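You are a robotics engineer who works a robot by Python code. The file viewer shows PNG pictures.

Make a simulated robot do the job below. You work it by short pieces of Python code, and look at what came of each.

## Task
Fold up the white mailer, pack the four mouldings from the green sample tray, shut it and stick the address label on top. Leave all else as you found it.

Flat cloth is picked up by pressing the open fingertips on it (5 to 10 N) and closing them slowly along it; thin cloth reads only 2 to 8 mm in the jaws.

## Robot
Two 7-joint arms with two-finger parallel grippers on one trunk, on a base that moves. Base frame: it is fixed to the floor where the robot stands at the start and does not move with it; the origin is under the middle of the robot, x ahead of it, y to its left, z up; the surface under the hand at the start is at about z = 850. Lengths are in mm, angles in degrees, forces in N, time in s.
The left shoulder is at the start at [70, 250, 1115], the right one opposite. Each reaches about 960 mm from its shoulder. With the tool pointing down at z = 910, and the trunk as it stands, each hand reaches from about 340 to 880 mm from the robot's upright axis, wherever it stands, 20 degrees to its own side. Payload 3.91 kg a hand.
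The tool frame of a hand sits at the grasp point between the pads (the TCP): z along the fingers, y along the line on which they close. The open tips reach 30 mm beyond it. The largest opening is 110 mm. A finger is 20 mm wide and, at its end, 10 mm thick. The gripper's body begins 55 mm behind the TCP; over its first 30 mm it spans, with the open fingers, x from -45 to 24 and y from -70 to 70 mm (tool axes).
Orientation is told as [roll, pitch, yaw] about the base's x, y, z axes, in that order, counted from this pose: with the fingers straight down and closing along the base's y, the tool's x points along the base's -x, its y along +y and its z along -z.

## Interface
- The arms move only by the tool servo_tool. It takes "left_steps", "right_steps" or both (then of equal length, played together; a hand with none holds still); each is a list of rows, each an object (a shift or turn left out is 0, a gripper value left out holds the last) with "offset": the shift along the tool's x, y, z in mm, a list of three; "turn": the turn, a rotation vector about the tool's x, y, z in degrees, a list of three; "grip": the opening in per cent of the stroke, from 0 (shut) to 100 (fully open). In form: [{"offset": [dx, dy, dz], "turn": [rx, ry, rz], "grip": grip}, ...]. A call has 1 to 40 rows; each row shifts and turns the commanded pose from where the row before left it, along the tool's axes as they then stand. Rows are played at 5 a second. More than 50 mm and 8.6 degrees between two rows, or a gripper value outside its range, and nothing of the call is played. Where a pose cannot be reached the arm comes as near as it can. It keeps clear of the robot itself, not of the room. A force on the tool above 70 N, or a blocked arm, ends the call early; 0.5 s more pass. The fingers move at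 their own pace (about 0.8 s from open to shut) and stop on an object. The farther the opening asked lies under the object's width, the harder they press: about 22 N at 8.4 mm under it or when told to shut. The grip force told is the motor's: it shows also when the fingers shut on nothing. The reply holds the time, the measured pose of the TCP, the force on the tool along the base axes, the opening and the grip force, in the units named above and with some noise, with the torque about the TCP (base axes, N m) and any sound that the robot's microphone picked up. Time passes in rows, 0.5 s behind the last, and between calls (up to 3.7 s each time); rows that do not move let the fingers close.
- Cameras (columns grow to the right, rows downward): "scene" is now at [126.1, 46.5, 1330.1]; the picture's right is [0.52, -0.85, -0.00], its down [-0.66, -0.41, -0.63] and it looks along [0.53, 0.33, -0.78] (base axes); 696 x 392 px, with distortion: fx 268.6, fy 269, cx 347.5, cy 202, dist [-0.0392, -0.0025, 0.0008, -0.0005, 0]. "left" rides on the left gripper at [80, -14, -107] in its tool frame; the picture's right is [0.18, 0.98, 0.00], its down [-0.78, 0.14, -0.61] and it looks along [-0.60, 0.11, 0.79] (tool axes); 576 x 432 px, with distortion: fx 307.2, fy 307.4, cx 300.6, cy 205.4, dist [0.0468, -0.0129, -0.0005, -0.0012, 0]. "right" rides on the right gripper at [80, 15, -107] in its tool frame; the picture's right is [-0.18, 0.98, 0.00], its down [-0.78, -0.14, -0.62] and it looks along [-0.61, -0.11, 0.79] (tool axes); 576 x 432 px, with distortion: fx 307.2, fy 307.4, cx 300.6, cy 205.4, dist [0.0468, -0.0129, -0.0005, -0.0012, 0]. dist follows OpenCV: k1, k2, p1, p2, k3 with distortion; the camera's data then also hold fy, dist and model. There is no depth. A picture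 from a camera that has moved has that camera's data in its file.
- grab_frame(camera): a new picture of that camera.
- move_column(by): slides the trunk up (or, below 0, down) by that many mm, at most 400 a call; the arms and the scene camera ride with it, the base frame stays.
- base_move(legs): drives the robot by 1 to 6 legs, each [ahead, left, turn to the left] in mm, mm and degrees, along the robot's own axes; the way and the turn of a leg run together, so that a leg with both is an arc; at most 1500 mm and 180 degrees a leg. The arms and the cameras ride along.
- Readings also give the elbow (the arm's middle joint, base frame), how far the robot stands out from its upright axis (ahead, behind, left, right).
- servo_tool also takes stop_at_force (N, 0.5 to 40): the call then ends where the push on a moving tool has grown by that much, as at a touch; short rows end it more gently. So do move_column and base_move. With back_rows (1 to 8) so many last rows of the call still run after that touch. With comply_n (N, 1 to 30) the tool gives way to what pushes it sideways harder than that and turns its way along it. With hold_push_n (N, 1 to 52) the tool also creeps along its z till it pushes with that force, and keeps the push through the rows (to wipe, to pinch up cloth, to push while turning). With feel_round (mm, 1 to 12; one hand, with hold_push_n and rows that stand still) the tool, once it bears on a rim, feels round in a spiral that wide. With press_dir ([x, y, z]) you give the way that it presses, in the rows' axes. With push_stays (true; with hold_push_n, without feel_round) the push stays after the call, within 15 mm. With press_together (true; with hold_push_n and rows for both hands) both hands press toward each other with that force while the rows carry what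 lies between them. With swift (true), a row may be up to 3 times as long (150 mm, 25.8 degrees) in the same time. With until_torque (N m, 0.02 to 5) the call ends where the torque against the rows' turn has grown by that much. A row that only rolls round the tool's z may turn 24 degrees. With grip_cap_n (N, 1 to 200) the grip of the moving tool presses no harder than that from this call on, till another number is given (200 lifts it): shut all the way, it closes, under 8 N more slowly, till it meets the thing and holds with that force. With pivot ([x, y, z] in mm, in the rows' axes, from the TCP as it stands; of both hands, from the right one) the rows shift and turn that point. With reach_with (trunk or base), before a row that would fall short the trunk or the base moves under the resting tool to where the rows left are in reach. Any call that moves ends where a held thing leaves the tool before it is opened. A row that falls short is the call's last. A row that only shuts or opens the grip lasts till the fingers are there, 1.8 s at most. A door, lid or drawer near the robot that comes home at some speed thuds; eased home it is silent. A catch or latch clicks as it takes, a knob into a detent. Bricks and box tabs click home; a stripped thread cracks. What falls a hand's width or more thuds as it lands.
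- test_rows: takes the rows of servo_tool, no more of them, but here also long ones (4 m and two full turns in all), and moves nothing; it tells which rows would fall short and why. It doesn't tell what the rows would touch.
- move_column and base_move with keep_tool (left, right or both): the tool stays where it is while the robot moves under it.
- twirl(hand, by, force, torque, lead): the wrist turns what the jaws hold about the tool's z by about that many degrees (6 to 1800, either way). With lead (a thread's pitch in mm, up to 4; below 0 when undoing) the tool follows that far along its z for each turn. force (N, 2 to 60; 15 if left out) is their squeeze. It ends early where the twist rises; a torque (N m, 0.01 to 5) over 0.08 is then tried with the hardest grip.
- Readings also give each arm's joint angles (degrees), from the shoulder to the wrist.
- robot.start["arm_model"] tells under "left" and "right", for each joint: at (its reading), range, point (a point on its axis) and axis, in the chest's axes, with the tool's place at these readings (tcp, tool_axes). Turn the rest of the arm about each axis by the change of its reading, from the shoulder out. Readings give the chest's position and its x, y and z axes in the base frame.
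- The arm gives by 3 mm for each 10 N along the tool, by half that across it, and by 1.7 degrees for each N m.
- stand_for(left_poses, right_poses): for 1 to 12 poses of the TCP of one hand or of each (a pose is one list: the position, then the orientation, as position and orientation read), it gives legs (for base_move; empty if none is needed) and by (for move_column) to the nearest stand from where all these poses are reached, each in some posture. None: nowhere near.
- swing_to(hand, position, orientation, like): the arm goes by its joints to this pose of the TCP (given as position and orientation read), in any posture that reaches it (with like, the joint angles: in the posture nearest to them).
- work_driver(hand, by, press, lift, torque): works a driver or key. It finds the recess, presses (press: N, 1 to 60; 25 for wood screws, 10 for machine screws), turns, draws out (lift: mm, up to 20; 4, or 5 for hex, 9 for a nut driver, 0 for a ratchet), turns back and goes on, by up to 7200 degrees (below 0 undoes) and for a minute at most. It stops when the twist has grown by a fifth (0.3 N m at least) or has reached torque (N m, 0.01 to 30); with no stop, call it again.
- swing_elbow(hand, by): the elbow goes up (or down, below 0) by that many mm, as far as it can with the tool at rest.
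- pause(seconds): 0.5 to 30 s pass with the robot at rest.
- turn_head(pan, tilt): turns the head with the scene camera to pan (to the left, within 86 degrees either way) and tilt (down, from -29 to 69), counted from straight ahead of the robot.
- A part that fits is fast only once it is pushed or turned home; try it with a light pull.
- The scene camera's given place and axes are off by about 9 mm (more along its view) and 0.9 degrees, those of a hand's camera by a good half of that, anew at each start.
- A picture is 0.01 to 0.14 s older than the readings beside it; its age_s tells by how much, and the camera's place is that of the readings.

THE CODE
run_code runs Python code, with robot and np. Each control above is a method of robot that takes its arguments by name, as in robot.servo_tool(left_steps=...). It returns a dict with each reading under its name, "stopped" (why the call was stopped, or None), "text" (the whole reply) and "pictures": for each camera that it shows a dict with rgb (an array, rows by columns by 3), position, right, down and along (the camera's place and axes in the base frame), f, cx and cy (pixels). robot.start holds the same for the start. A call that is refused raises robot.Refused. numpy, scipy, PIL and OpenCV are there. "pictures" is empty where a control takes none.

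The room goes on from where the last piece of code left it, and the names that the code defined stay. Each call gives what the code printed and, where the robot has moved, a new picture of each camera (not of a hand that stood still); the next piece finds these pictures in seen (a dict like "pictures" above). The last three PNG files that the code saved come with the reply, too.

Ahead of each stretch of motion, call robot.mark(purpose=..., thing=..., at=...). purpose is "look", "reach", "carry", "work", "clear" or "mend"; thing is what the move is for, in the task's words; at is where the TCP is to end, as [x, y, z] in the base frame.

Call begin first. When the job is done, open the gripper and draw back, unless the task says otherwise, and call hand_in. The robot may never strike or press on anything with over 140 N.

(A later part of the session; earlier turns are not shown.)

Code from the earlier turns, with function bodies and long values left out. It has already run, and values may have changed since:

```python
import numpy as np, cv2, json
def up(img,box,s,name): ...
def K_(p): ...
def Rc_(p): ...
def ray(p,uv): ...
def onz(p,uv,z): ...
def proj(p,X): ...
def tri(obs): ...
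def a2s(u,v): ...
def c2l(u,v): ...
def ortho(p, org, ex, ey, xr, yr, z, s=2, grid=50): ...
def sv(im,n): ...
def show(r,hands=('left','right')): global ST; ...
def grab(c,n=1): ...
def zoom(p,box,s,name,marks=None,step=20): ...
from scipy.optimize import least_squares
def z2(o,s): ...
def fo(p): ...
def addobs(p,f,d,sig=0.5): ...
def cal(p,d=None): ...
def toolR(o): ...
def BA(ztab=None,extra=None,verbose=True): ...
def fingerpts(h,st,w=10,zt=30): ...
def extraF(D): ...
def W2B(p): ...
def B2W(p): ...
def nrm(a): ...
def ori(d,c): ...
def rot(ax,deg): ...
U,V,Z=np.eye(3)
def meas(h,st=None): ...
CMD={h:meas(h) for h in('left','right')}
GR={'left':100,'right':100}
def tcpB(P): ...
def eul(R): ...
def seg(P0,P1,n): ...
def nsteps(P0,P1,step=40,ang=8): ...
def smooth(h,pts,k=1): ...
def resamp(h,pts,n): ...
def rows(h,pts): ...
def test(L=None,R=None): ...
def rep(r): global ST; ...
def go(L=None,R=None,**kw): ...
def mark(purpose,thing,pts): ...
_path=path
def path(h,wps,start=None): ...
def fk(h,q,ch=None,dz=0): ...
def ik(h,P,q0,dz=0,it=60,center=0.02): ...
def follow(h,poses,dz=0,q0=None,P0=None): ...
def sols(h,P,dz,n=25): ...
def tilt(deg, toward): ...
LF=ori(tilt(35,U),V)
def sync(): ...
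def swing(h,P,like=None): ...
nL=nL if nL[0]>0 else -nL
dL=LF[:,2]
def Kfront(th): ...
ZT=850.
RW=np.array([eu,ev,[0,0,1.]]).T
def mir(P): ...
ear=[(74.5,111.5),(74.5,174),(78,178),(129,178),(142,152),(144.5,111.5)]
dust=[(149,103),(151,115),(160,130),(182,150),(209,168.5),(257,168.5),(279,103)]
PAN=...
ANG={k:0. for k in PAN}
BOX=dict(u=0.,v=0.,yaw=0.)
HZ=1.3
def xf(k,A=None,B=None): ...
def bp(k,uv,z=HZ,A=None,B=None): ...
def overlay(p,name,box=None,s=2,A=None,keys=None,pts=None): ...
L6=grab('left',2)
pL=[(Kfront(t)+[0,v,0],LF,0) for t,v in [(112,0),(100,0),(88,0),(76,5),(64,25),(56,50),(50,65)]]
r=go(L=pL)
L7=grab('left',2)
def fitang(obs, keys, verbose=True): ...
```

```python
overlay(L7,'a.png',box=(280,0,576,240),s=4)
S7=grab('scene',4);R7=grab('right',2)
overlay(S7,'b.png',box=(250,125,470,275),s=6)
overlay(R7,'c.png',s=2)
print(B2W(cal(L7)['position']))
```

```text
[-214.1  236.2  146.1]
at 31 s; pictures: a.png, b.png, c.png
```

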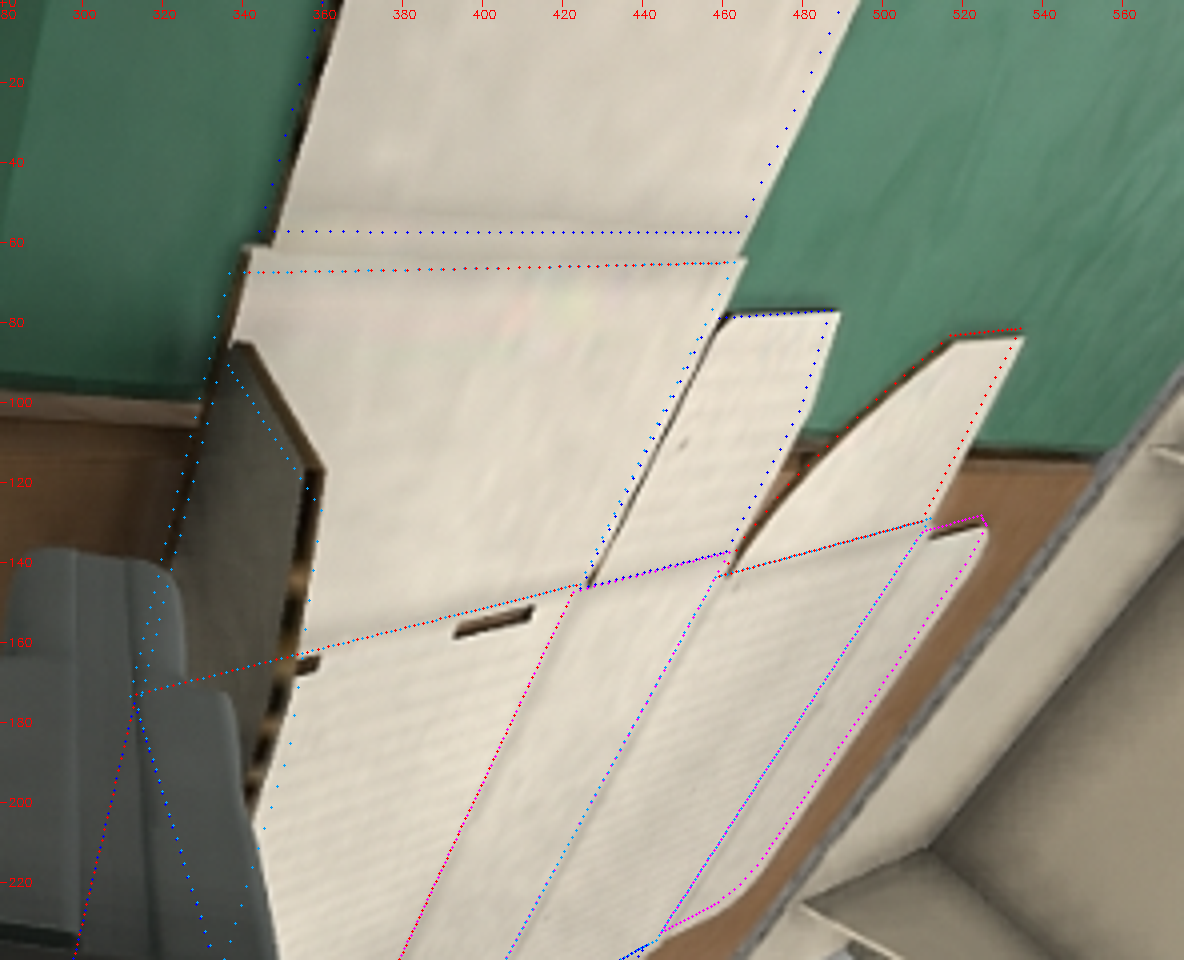

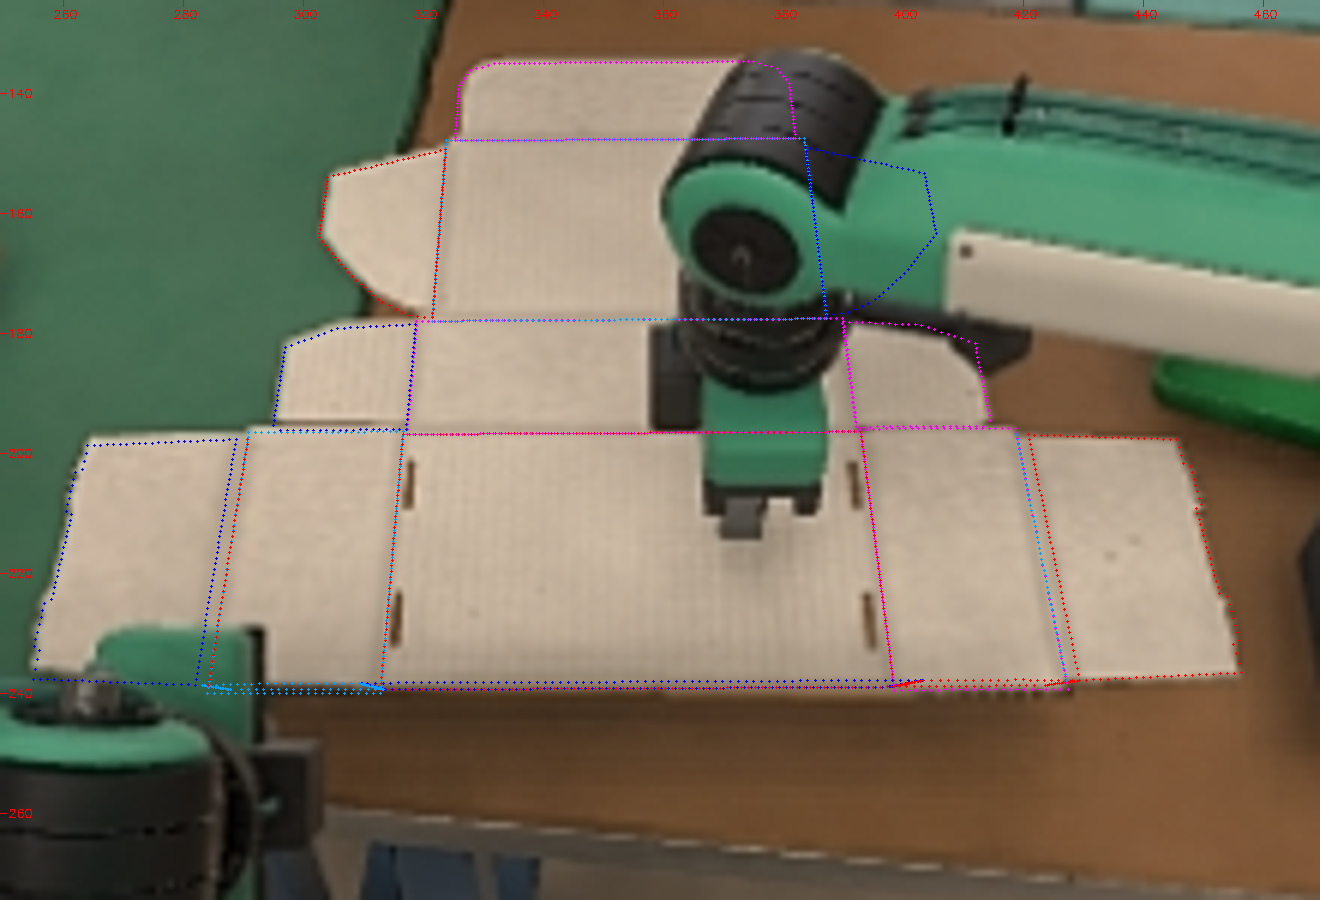

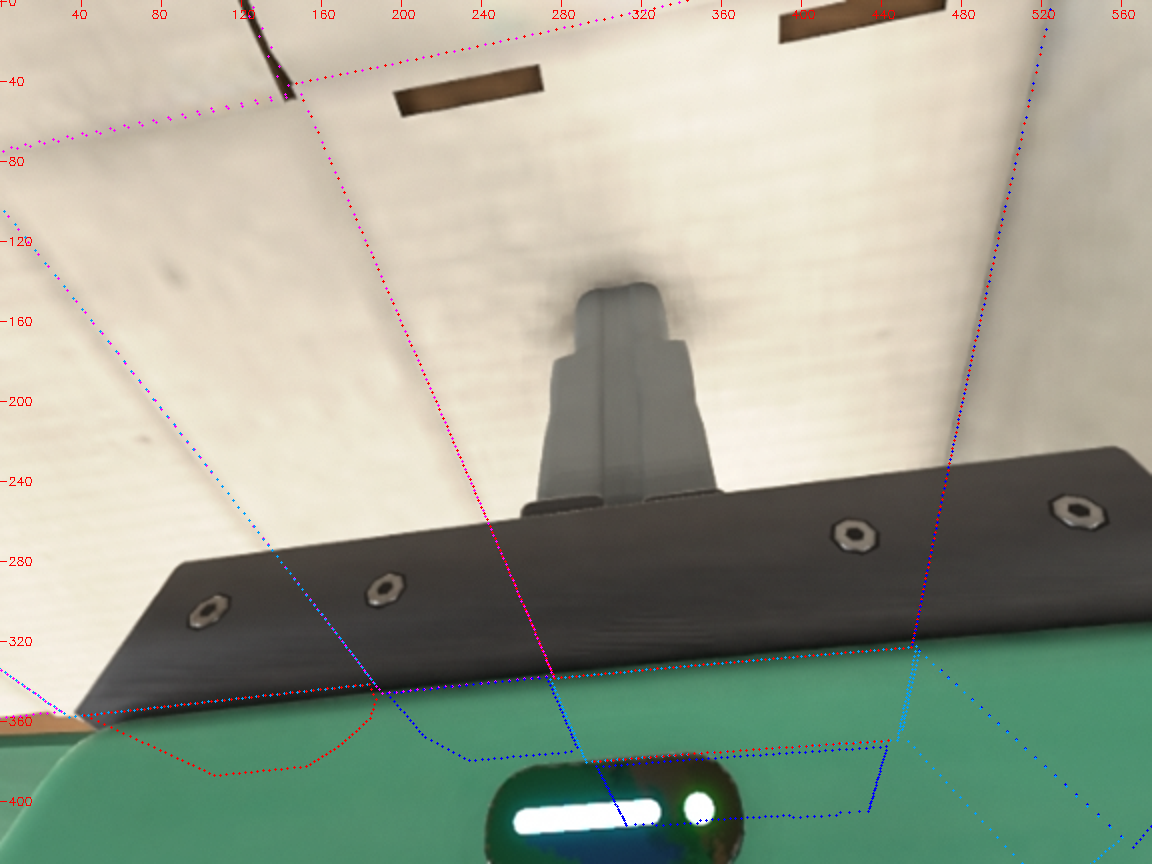

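```python
f=z2((280,0),4)
fitang([(L7,'OL',(-73.2,189.6),f(248,247)),(L7,'OL',(73.2,189.6),f(747,259)),(L7,'eBL',(129,178),f(840,313)),(L7,'dL',(257,168.5),f(1025,338)),(L7,'base',(52.5,107.2),f(533,613)),(L7,'base',(23,107.2),f(455,631)),(L7,'eFL',(-129,178),f(324,470)),(R7,'base',(52.5,-107.2),(198.5,52)),(R7,'base',(23,-107.2),(270,38.5)),(R7,'base',(-23,-107.2),(389,14))],['u','v','yaw','F'])
def BX(p): R,t=xf('base');return R@np.array(p,float)+t
def KF(th,v):
    t=np.radians(th);rad=np.array([-np.cos(t),0,np.sin(t)]);out=np.array([-np.sin(t),0,-np.cos(t)]);H=np.array([-71.5,v,1.0])
    K=H+76*rad+1.0*out+17*dL if th<55 else H+60*rad+1.0*out
    return BX(K)-9.5*nL
pL=[(KF(t,v),LF,0) for t,v in [(50,130),(54,100),(60,85),(70,80)]+[(t,80) for t in np.r_[80:151:10]]]
pL+=[pL[-1]]*2+[(KF(t,v),LF,0) for t,v in [(138,80),(124,80),(110,80),(96,80),(84,85),(74,100),(68,125),(66,150)]]
test(L=pL)
mark('work','white mailer front wall',pL)
r=go(L=pL)
L8=grab('left',2)
```

```text
{'u': 2.0, 'v': 1.8, 'yaw': -0.9, 'F': 58.4} [ 2.2  1.3  0.2 -0.1 -0.1 -0.7 -1.  -0.9 -0.5 -0.5  0.1 -0.4 -0.3  1.8  0.7 -0.6  0.4 -0.1 -0.2  1.2]
22 every row is in reach
t 35.9 stopped: None
  left tip [-101.5  154.5   50.3] err [-1.1  1.3  0.3] 0.2deg F [ 1.  -0.8 -0.6] gap 0.2 gf 17.2 q [ 58  45 -94 135  20 -89   3]
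  right tip [ 16.  -50.9   3.3] err [1.8 0.7 0.4] 0.5deg F [ 2.3 -0.7 16.2] gap 0.2 gf 17.1 q [ 69  23 -90  90  70 -82 -22]
  > right_still pressing with: 15
  > left joints allow a turn about the tool's z of: [220.0, -250.0]
at 36 s; pictures: scene, left
```

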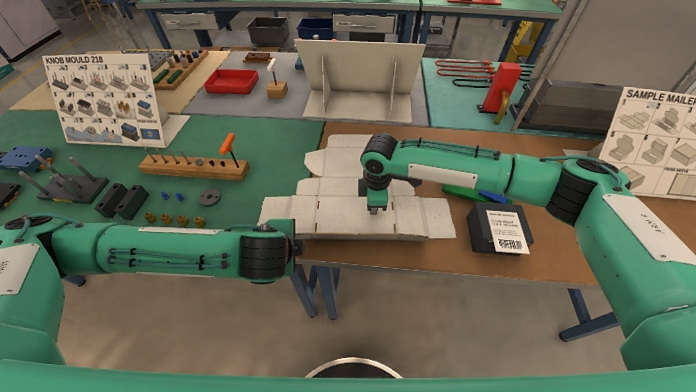

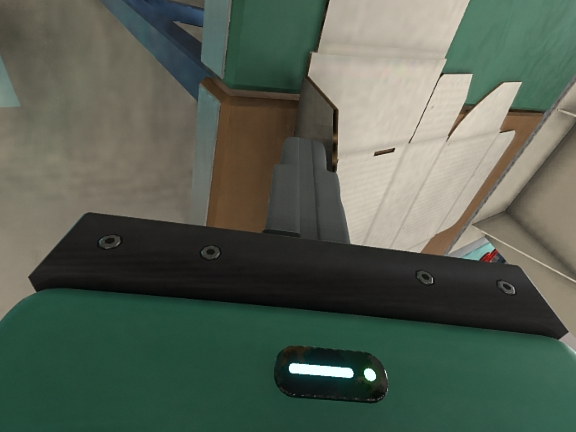

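```python
ANG['F']=72
overlay(L8,'a.png',box=(280,30,540,220),s=5)
S8=grab('scene',4);overlay(S8,'b.png',box=(280,200,450,260),s=8)
```

```text
at 36 s; pictures: a.png, b.png
```

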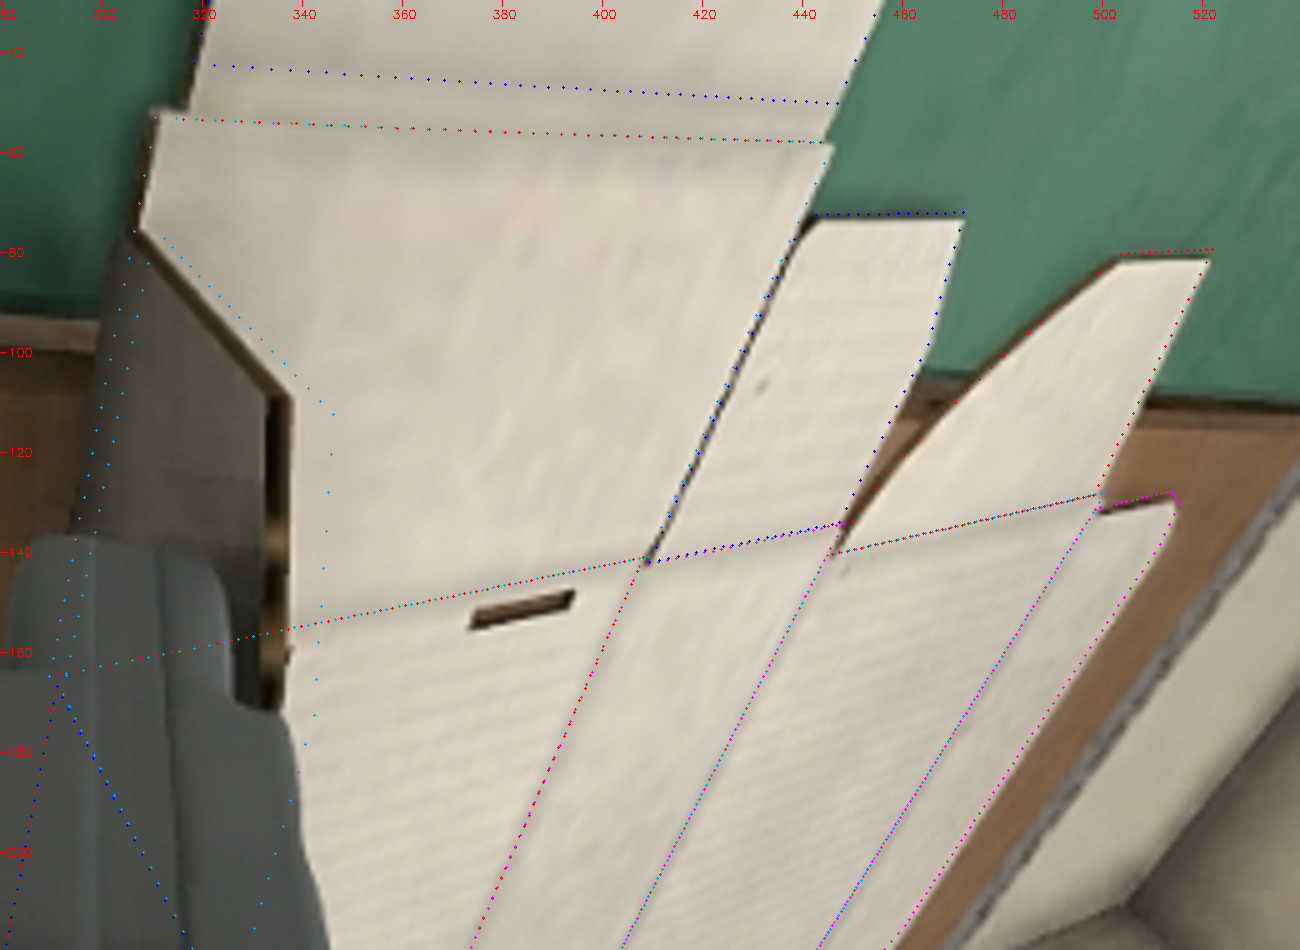

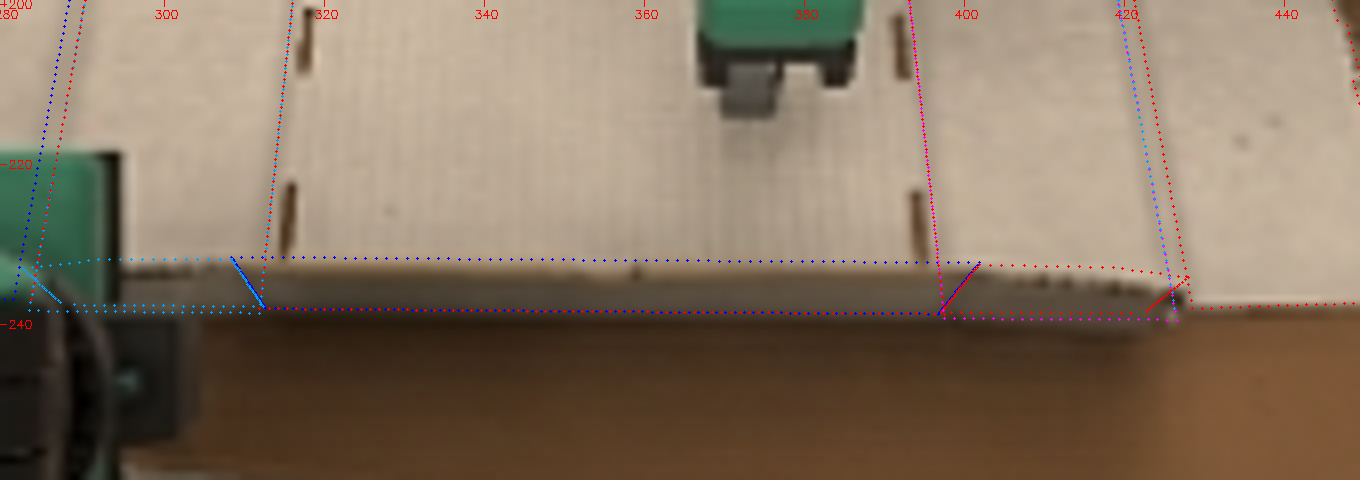

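```python
ANG['F']=69
def KF2(th,v):
    t=np.radians(th);rad=np.array([-np.cos(t),0,np.sin(t)]);out=np.array([-np.sin(t),0,-np.cos(t)]);H=np.array([-71.5,v,1.0])
    if th<=145: return KF(th,v)
    return BX(H+50.5*rad+(1.0+7.5*np.sin(np.radians(th-145)))*out)
pL=[(KF2(t,v),LF,0) for t,v in [(62,125),(63,98),(68,84)]+[(t,80) for t in [80,92,104,116,128,140,152,162,170,173]]]
test(L=pL)
mark('work','white mailer front wall',pL)
r=go(L=pL)
for i in range(3):
    r=robot.pause(seconds=1.5);print(r['time'],np.array(r['left_mean force'])@RW,meas('left',r)[0]-CMD['left'][0])
ST=r
L9=grab('left',2);ANG['F']=170;overlay(L9,'a.png')
```

```text
13 every row is in reach
t 39.0 stopped: None
  left tip [-23.4  81.6  24.9] err [-4.6 -0.5 13.3] 0.7deg F [-11.    5.3  30. ] gap 0.2 gf 17.2 q [ 59  32 -91 117  23 -85  -1]
  right tip [ 15.9 -50.9   3.3] err [1.7 0.7 0.4] 0.7deg F [ 4.  -2.6 16.8] gap 0.2 gf 17.4 q [ 69  22 -90  89  70 -82 -22]
  > right_still pressing with: 15
  > left joints allow a turn about the tool's z of: [220.0, -240.0]
40.5 [-7.5  4.  21.4] [-1.6 -0.1  9.3]
42.0 [-7.   3.9 20.5] [-1.6 -0.2  9.3]
43.5 [-6.8  3.7 20.3] [-1.6 -0.2  9.2]
at 43 s; pictures: scene, left, a.png
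```

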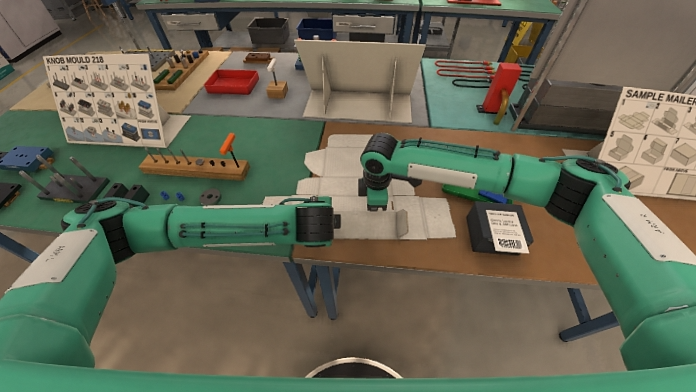

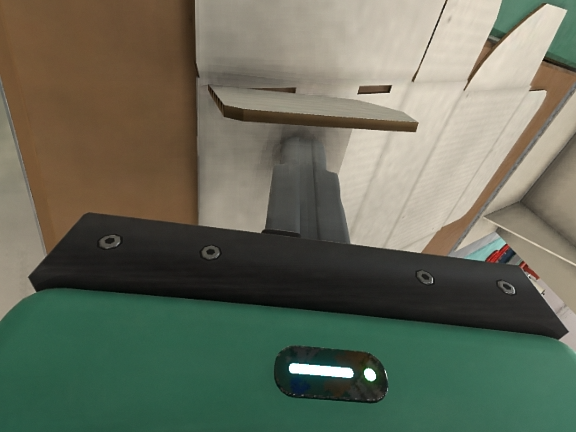

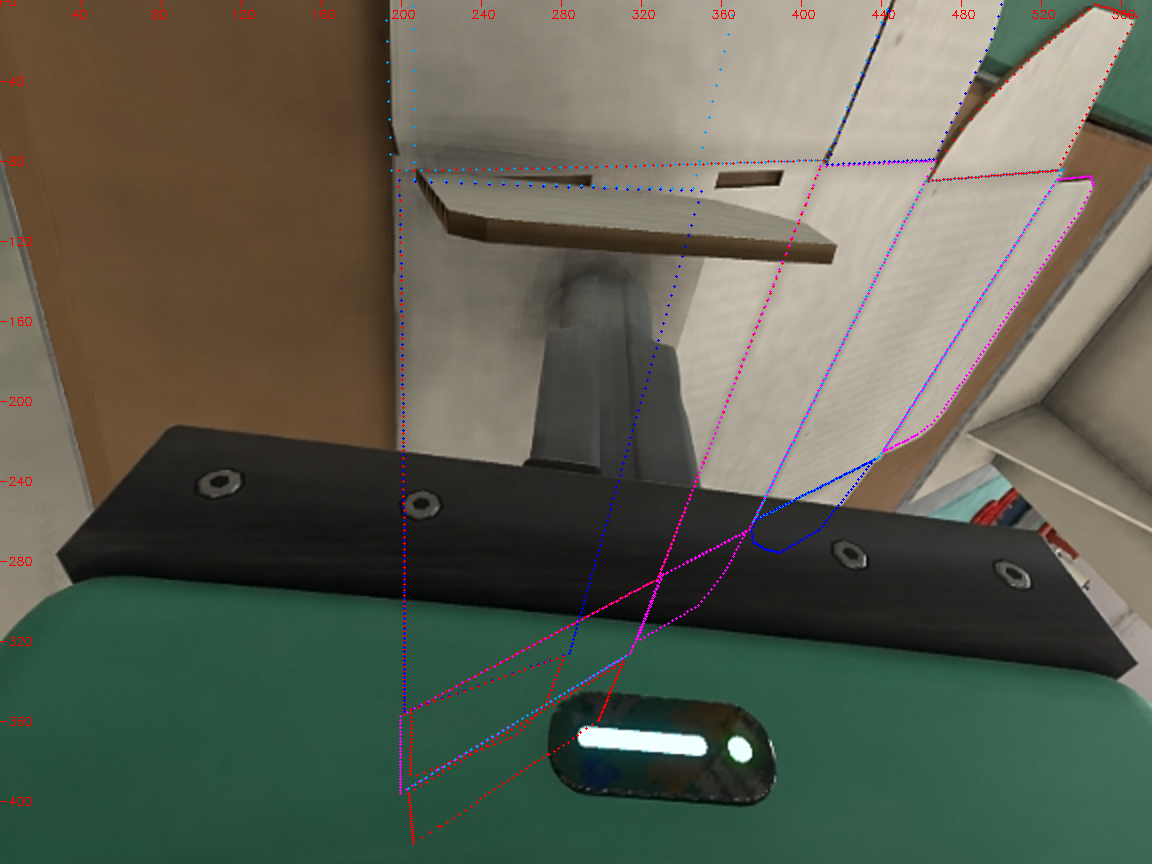

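```python
S9=grab('scene',3)
pL=[(KF2(t,v),LF,0) for t,v in [(162,80),(150,80),(138,80),(124,80),(110,80),(96,80),(84,80),(72,80),(62,80)]]
mark('mend','white mailer front wall',pL)
r=go(L=pL)
L10=grab('left',2);S10=grab('scene',4);ANG['F']=80;overlay(L10,'a.png');overlay(S10,'b.png',box=(280,190,450,260),s=8)
```

```text
t 46.2 stopped: None
  left tip [-103.7   83.5   48.1] err [ 1.4  0.2 -0. ] 0.2deg F [-0.1 -0.3 -0.8] gap 0.2 gf 17.6 q [ 57  32 -93 130  20 -97   5]
  right tip [ 15.9 -50.9   3.3] err [1.7 0.7 0.4] 0.4deg F [ 2.9 -0.8 16.6] gap 0.2 gf 16.6 q [ 69  23 -90  90  70 -82 -22]
  > right_still pressing with: 15
  > left joints allow a turn about the tool's z of: [230.0, -240.0]
at 46 s; pictures: scene, left, a.png, b.png
```

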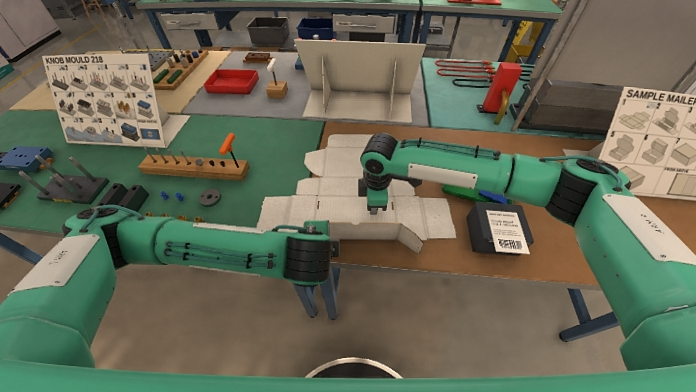

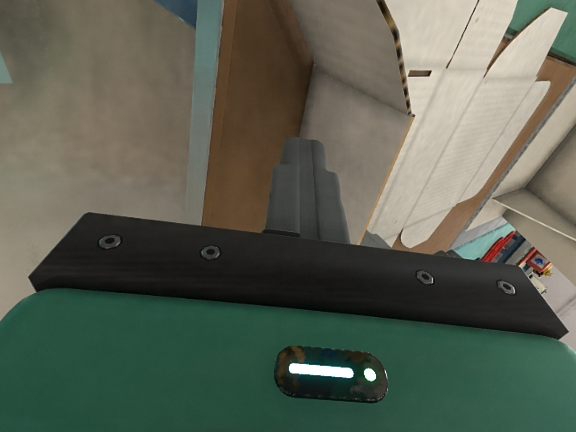

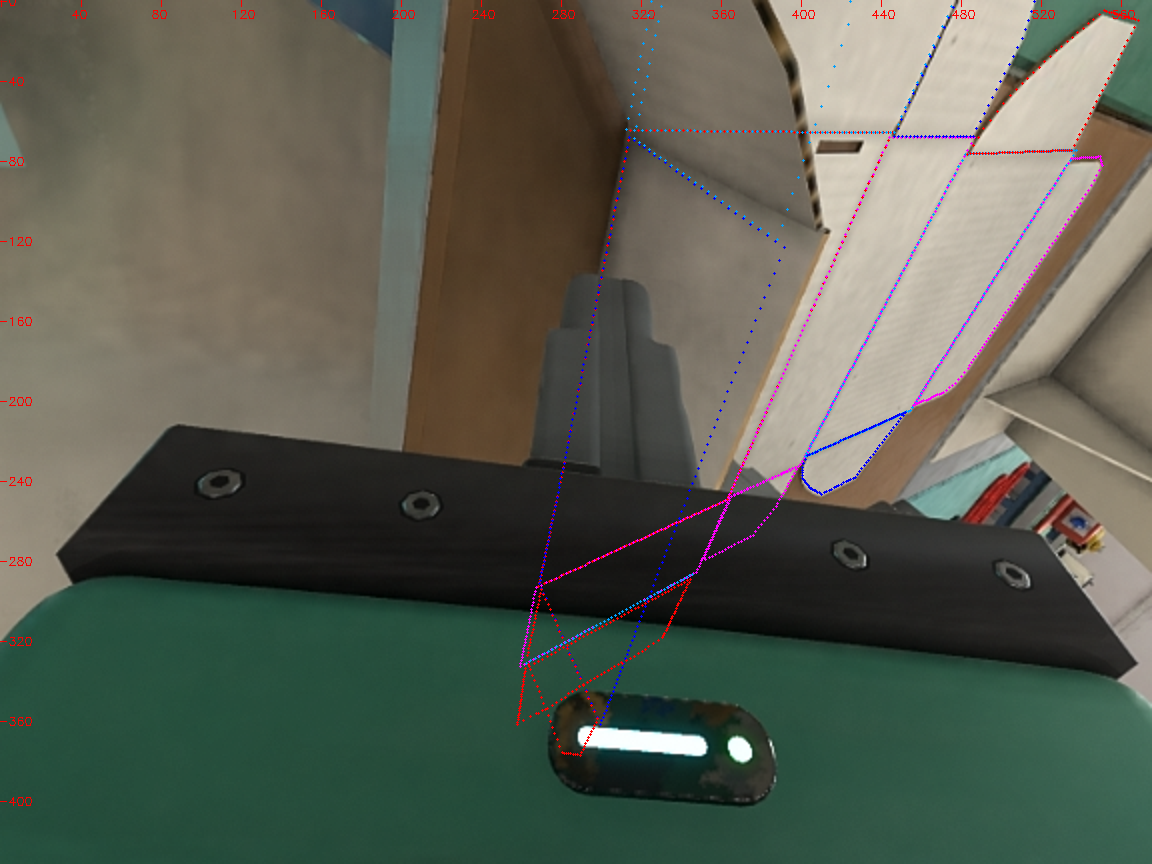

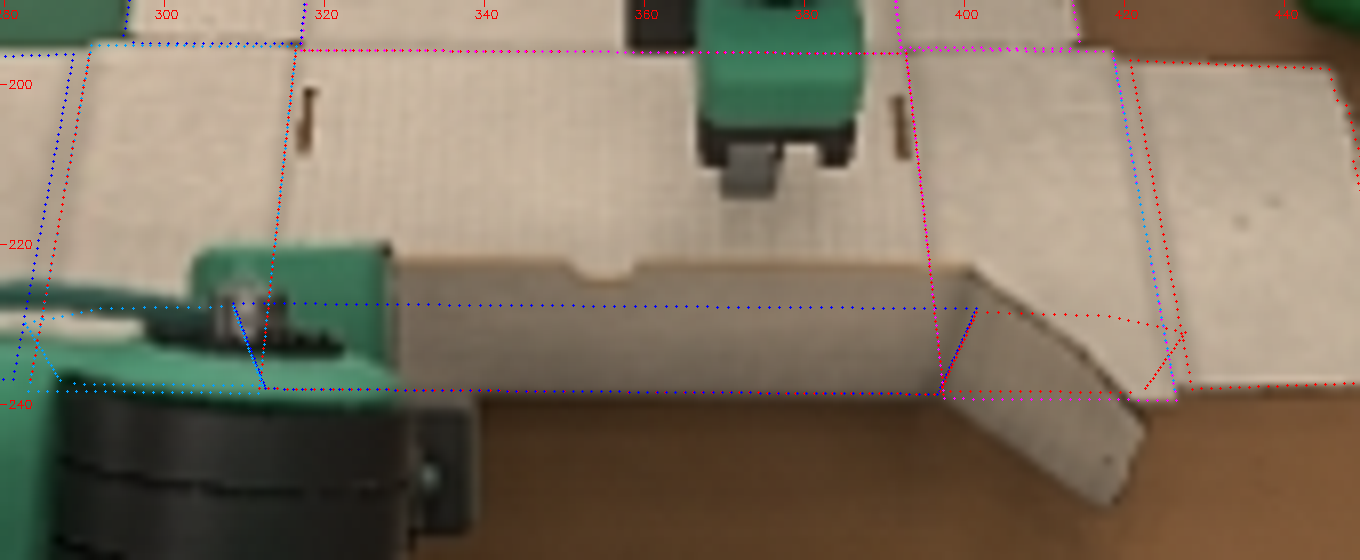

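```python
f=z2((280,190),8);g=z2((0,0),2)
fitang([(L10,'F',(-147.3,111),g(829,231)),(S10,'F',(-147.3,-111),f(972,265)),(S10,'eFR',(-129,-178),f(1146,430)),(S10,'eFR',(-76,-177),f(1113,505)),(L10,'eFL',(-142,152),g(795,70))],['F','eFR','eFL'])
overlay(L10,'a.png',box=(200,0,500,250),s=4);overlay(S10,'b.png',box=(280,190,450,260),s=8)
```

```text
{'F': 90.7, 'eFR': -41.1, 'eFL': -36.7} [-1.4  6.2 -0.1  0.2  0.3 -0.4 -0.4  0.4  1.1  1.3]
at 46 s; pictures: a.png, b.png
```

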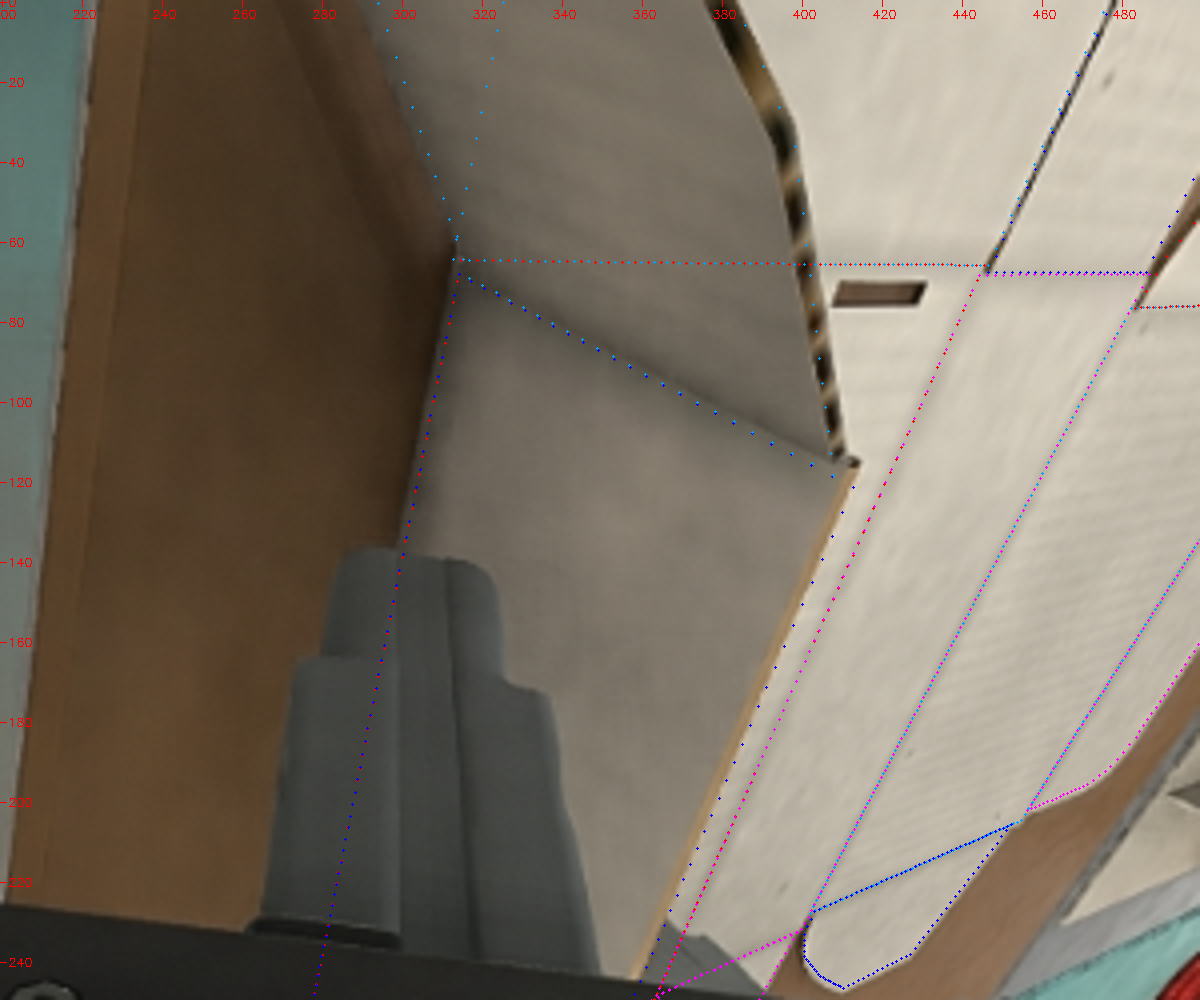

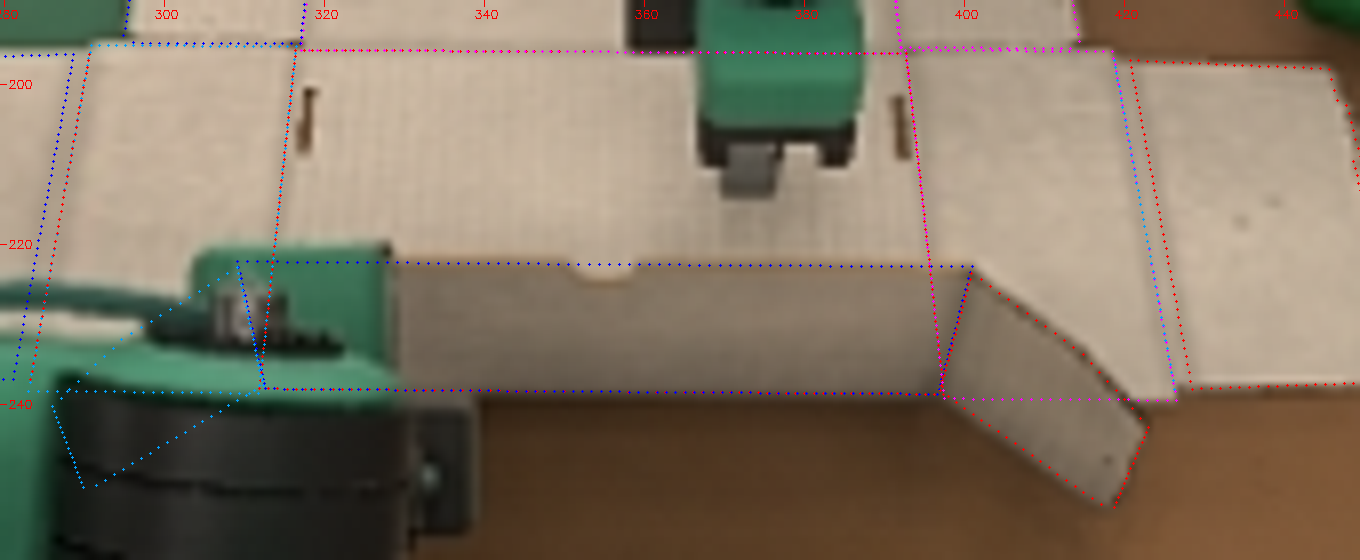

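```python
def RB(): return rot(Z,BOX['yaw'])
def earF(phi,s,gap=None,z=10,r=45):
    # s=+1 left, -1 right; far finger pushes the ear, near finger is outside the front wall
    t=np.radians(phi);e=np.array([np.sin(t),s*np.cos(t),0]);n=np.array([-np.cos(t),s*np.sin(t),0])
    c=np.array([-71.5,s*110.8,z])+r*e+(1+7*abs(n[0])+10*abs(n[1]))*n
    pad=c[0]-7
    if gap is None: gap=pad+72.8
    return (BX([pad-gap/2,c[1],z]),RB()@ori(-Z,s*V),gap/1.1)
a=earF(-42,1,20,z=14)
pL=path('left',[(a[0]+[-4,-8,6],a[1],a[2],12)])
pL+=[earF(p,1,g,z=z) for p,g,z in [(-36,22,12),(-24,25,10),(-10,28,10),(4,32,10),(18,36,10),(32,40,10),(46,44,10),(60,46,10),(74,47,10),(88,47,10),(102,47,10),(114,45,10)]]+[earF(p,1) for p in (126,136,144,150)]
for q in pL: print(q[0],round(q[2]*1.1,1),end=' | ')
test(L=pL)
```

```text
[-109.    91.3   43.4] 3.3 | [-112.8   99.3   38.7] 6.7 | [-116.7  107.3   34. ] 10.0 | [-120.5  115.3   29.4] 13.3 | [-124.3  123.3   24.7] 16.7 | [-128.2  131.3   20. ] 20.0 | [-122.   143.5   12. ] 22.0 | [-115.6  150.8   10. ] 25.0 | [-105.5  156.9   10. ] 28.0 | [-95.7 159.6  10. ] 32.0 | [-88.5 160.1  10. ] 36.0 | [-80.7 158.5  10. ] 40.0 | [-72.9 154.4  10. ] 44.0 | [-65.  147.5  10. ] 46.0 | [-58.2 138.   10. ] 47.0 | [-53.6 126.2  10. ] 47.0 | [-51.8 116.   10. ] 47.0 | [-51.1 107.   10. ] 45.0 | [-50.2  97.6  10. ] 38.5 | [-52.1  90.1  10. ] 34.9 | [-54.1  84.4  10. ] 30.9 | [-56.   80.5  10. ] 27.2 | 22 every row is in reach
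at 46 s; pictures: scene
```

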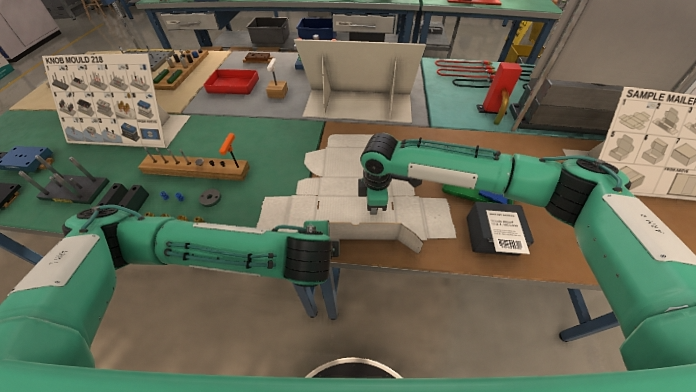

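```python
mark('work','white mailer front left ear',pL)
r=go(L=pL)
r=robot.pause(seconds=8);rep(r)
ANG['eFL']=150
L11=grab('left',2);overlay(L11,'a.png')
```

```text
t 51.0 stopped: None
  left tip [-54.1  80.8   9.7] err [ 1.9  0.2 -0.3] 0.3deg F [0.1 0.8 0.1] gap 27.0 gf 0.4 q [ 61  29 -83 105  64 -89 -16]
  right tip [ 18.  -51.    3.4] err [3.8 0.6 0.5] 0.3deg F [ 1.9 -2.5 13.7] gap 0.2 gf 17.5 q [ 69  23 -90  90  70 -82 -22]
  > right_still pressing with: 15
  > left joints allow a turn about the tool's z of: [160.0, -210.0]
t 59.0 stopped: None
  left tip [-54.   80.8   9.7] err [ 2.   0.2 -0.3] 0.1deg F [ 1.1 -0.6  0.4] gap 27.0 gf 0.3 q [ 61  30 -83 105  64 -89 -16]
  right tip [ 18.  -51.    3.4] err [3.8 0.6 0.5] 0.3deg F [ 1.7 -3.3 13.9] gap 0.2 gf 17.2 q [ 69  23 -90  90  70 -82 -22]
  > left_mean force: [0.36, 0.57, 0.09]
  > right_mean force: [2.9, -1.34, 14.34]
  > right_still pressing with: 15
at 59 s; pictures: scene, left, a.png
```

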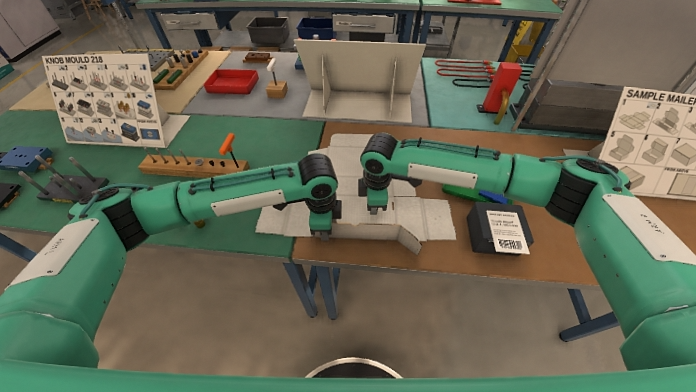

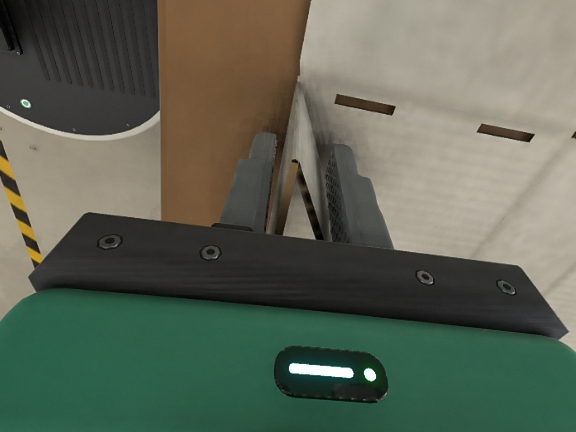

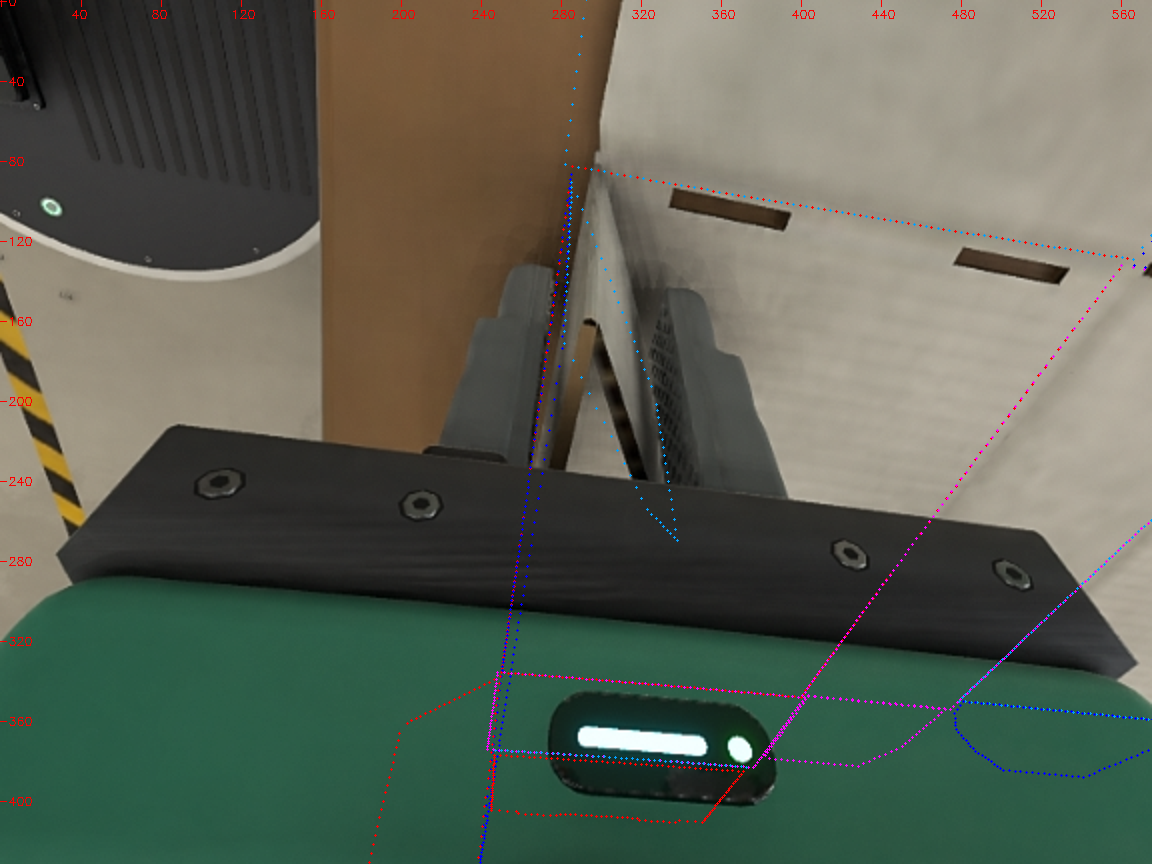

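```python
R11=grab('right',2);S11=grab('scene',4)
def slots(p,verbose=False):
    # find the floor slots near their predicted places; returns observations of their end points
    c=cal(p);g=cv2.cvtColor(p['rgb'],cv2.COLOR_RGB2GRAY).astype('f4');obs=[]
    zt=ZT+1.6;R,t=xf('base')
    for u0 in(-37.8,37.8):
        for v0 in(-107.2,107.2):
            org=W2B(R@[u0,v0,0]+t);ex=RW@R[:,0];ey=RW@R[:,1]
            im=ortho(c,org,ex,ey,(-30,30),(-14,14),zt,s=4,grid=0).astype('f4').mean(2)
            if (im==0).mean()>0.45: continue
            bg=np.percentile(im[im>0],70);m=((im<0.62*bg)&(im>0)).astype('u1')
            n,lab,st,cen=cv2.connectedComponentsWithStats(m)
            for i in range(1,n):
                w,h=st[i,2]/4,st[i,3]/4
                if 27<h<33.5 and 2.5<w<8.5:
                    du=30-cen[i][1]/4;dv=14-cen[i][0]/4
                    obs.append((p,'base',(u0,v0),proj(c,[[*(org+du*ex+dv*ey)[:2],zt]])[0],1.6))
                    if verbose: print(p['cam'],u0,v0,round(du,1),round(dv,1),w,h)
    return obs
o=slots(L11,1)+slots(R11,1)+slots(S11,1)
fitang(o,['u','v','yaw'])
print(ST['robot x, y, heading'],ST['chest position'],ST['chest axes'])
pL=[earF(p,1,g) for p,g in [(140,34),(128,41),(114,47),(100,50),(86,50),(74,50),(64,50)]]
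pL+=path('left',[(pL[-1][0]+[0,25,40],None,30,25),(pL[-1][0]+[30,50,85],None,0,25)],start=pL[-1][:2])
pL=[(p,R,g) for p,R,g in pL]
test(L=pL);print([round(q[2]) for q in pL])
```

```text
left -37.8 107.2 5.7 2.1 6.0 30.25
left 37.8 107.2 6.0 -0.6 5.75 30.25
right -37.8 -107.2 0.0 0.2 6.0 32.25
right 37.8 -107.2 0.3 -2.3 5.5 30.25
scene 37.8 -107.2 1.3 -2.5 5.25 27.75
{'u': 5.1, 'v': 1.2, 'yaw': -2.5} [ 0.2  3.4 -0.8  2.  -0.3  1.3  1.2  2.1 -0.3  0.3]
[-78.6, 112.2, 28.5] [-77.4, 115.5, 1265.2] [[0.8773, 0.48, -0.0033], [-0.48, 0.8773, 0.0], [0.0028, 0.0016, 1.0]]
12 every row is in reach
[31, 37, 43, 45, 45, 45, 45, 27, 30, 20, 10, 0]
at 59 s; pictures: scene
```

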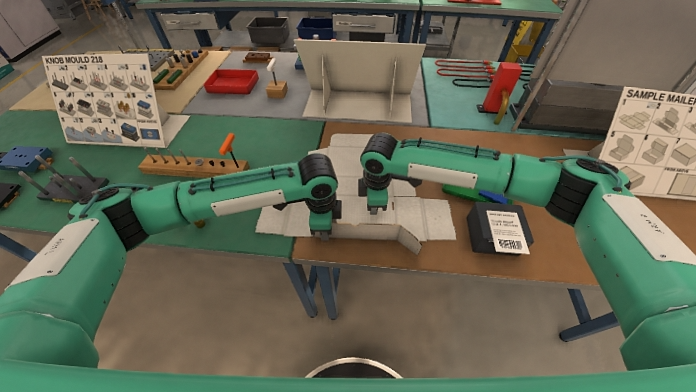

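```python
def path(h,wps,start=None):
    g0=GR[h]
    if start is not None and len(start)>2: GR[h]=start[2]
    try: return _path(h,[w if isinstance(w,tuple) else (w,) for w in wps],None if start is None else start[:2])
    finally: GR[h]=g0
def ext(h,pts,wps): return pts+path(h,wps,start=pts[-1])
pL=[earF(p,1,g) for p,g in [(140,34),(128,41),(114,47),(100,50),(86,50),(74,50),(64,50)]]
pL=ext('left',pL,[(pL[-1][0]+[8,32,12],None,35,20),([40,200,55],None,0,35)])
mark('clear','white mailer front left ear',pL)
r=go(L=pL)
L12=grab('left',2);S12=grab('scene',4)
ANG['eFL']=85;overlay(L12,'a.png');overlay(S12,'b.png',box=(280,180,450,260),s=8)
```

```text
t 61.9 stopped: None
  left tip [ 39.1 199.3  55. ] err [-0.9 -0.7  0. ] 0.2deg F [ 0.4 -0.5 -0.9] gap 0.0 gf 15.6 q [ 67  40 -78  96  72 -88 -37]
  right tip [ 17.9 -51.    3.4] err [3.7 0.6 0.5] 0.3deg F [ 2.8 -3.  13.5] gap 0.2 gf 17.3 q [ 69  23 -90  90  70 -82 -22]
  > right_still pressing with: 15
  > left joints allow a turn about the tool's z of: [130.0, -220.0]
at 62 s; pictures: scene, left, a.png, b.png
```

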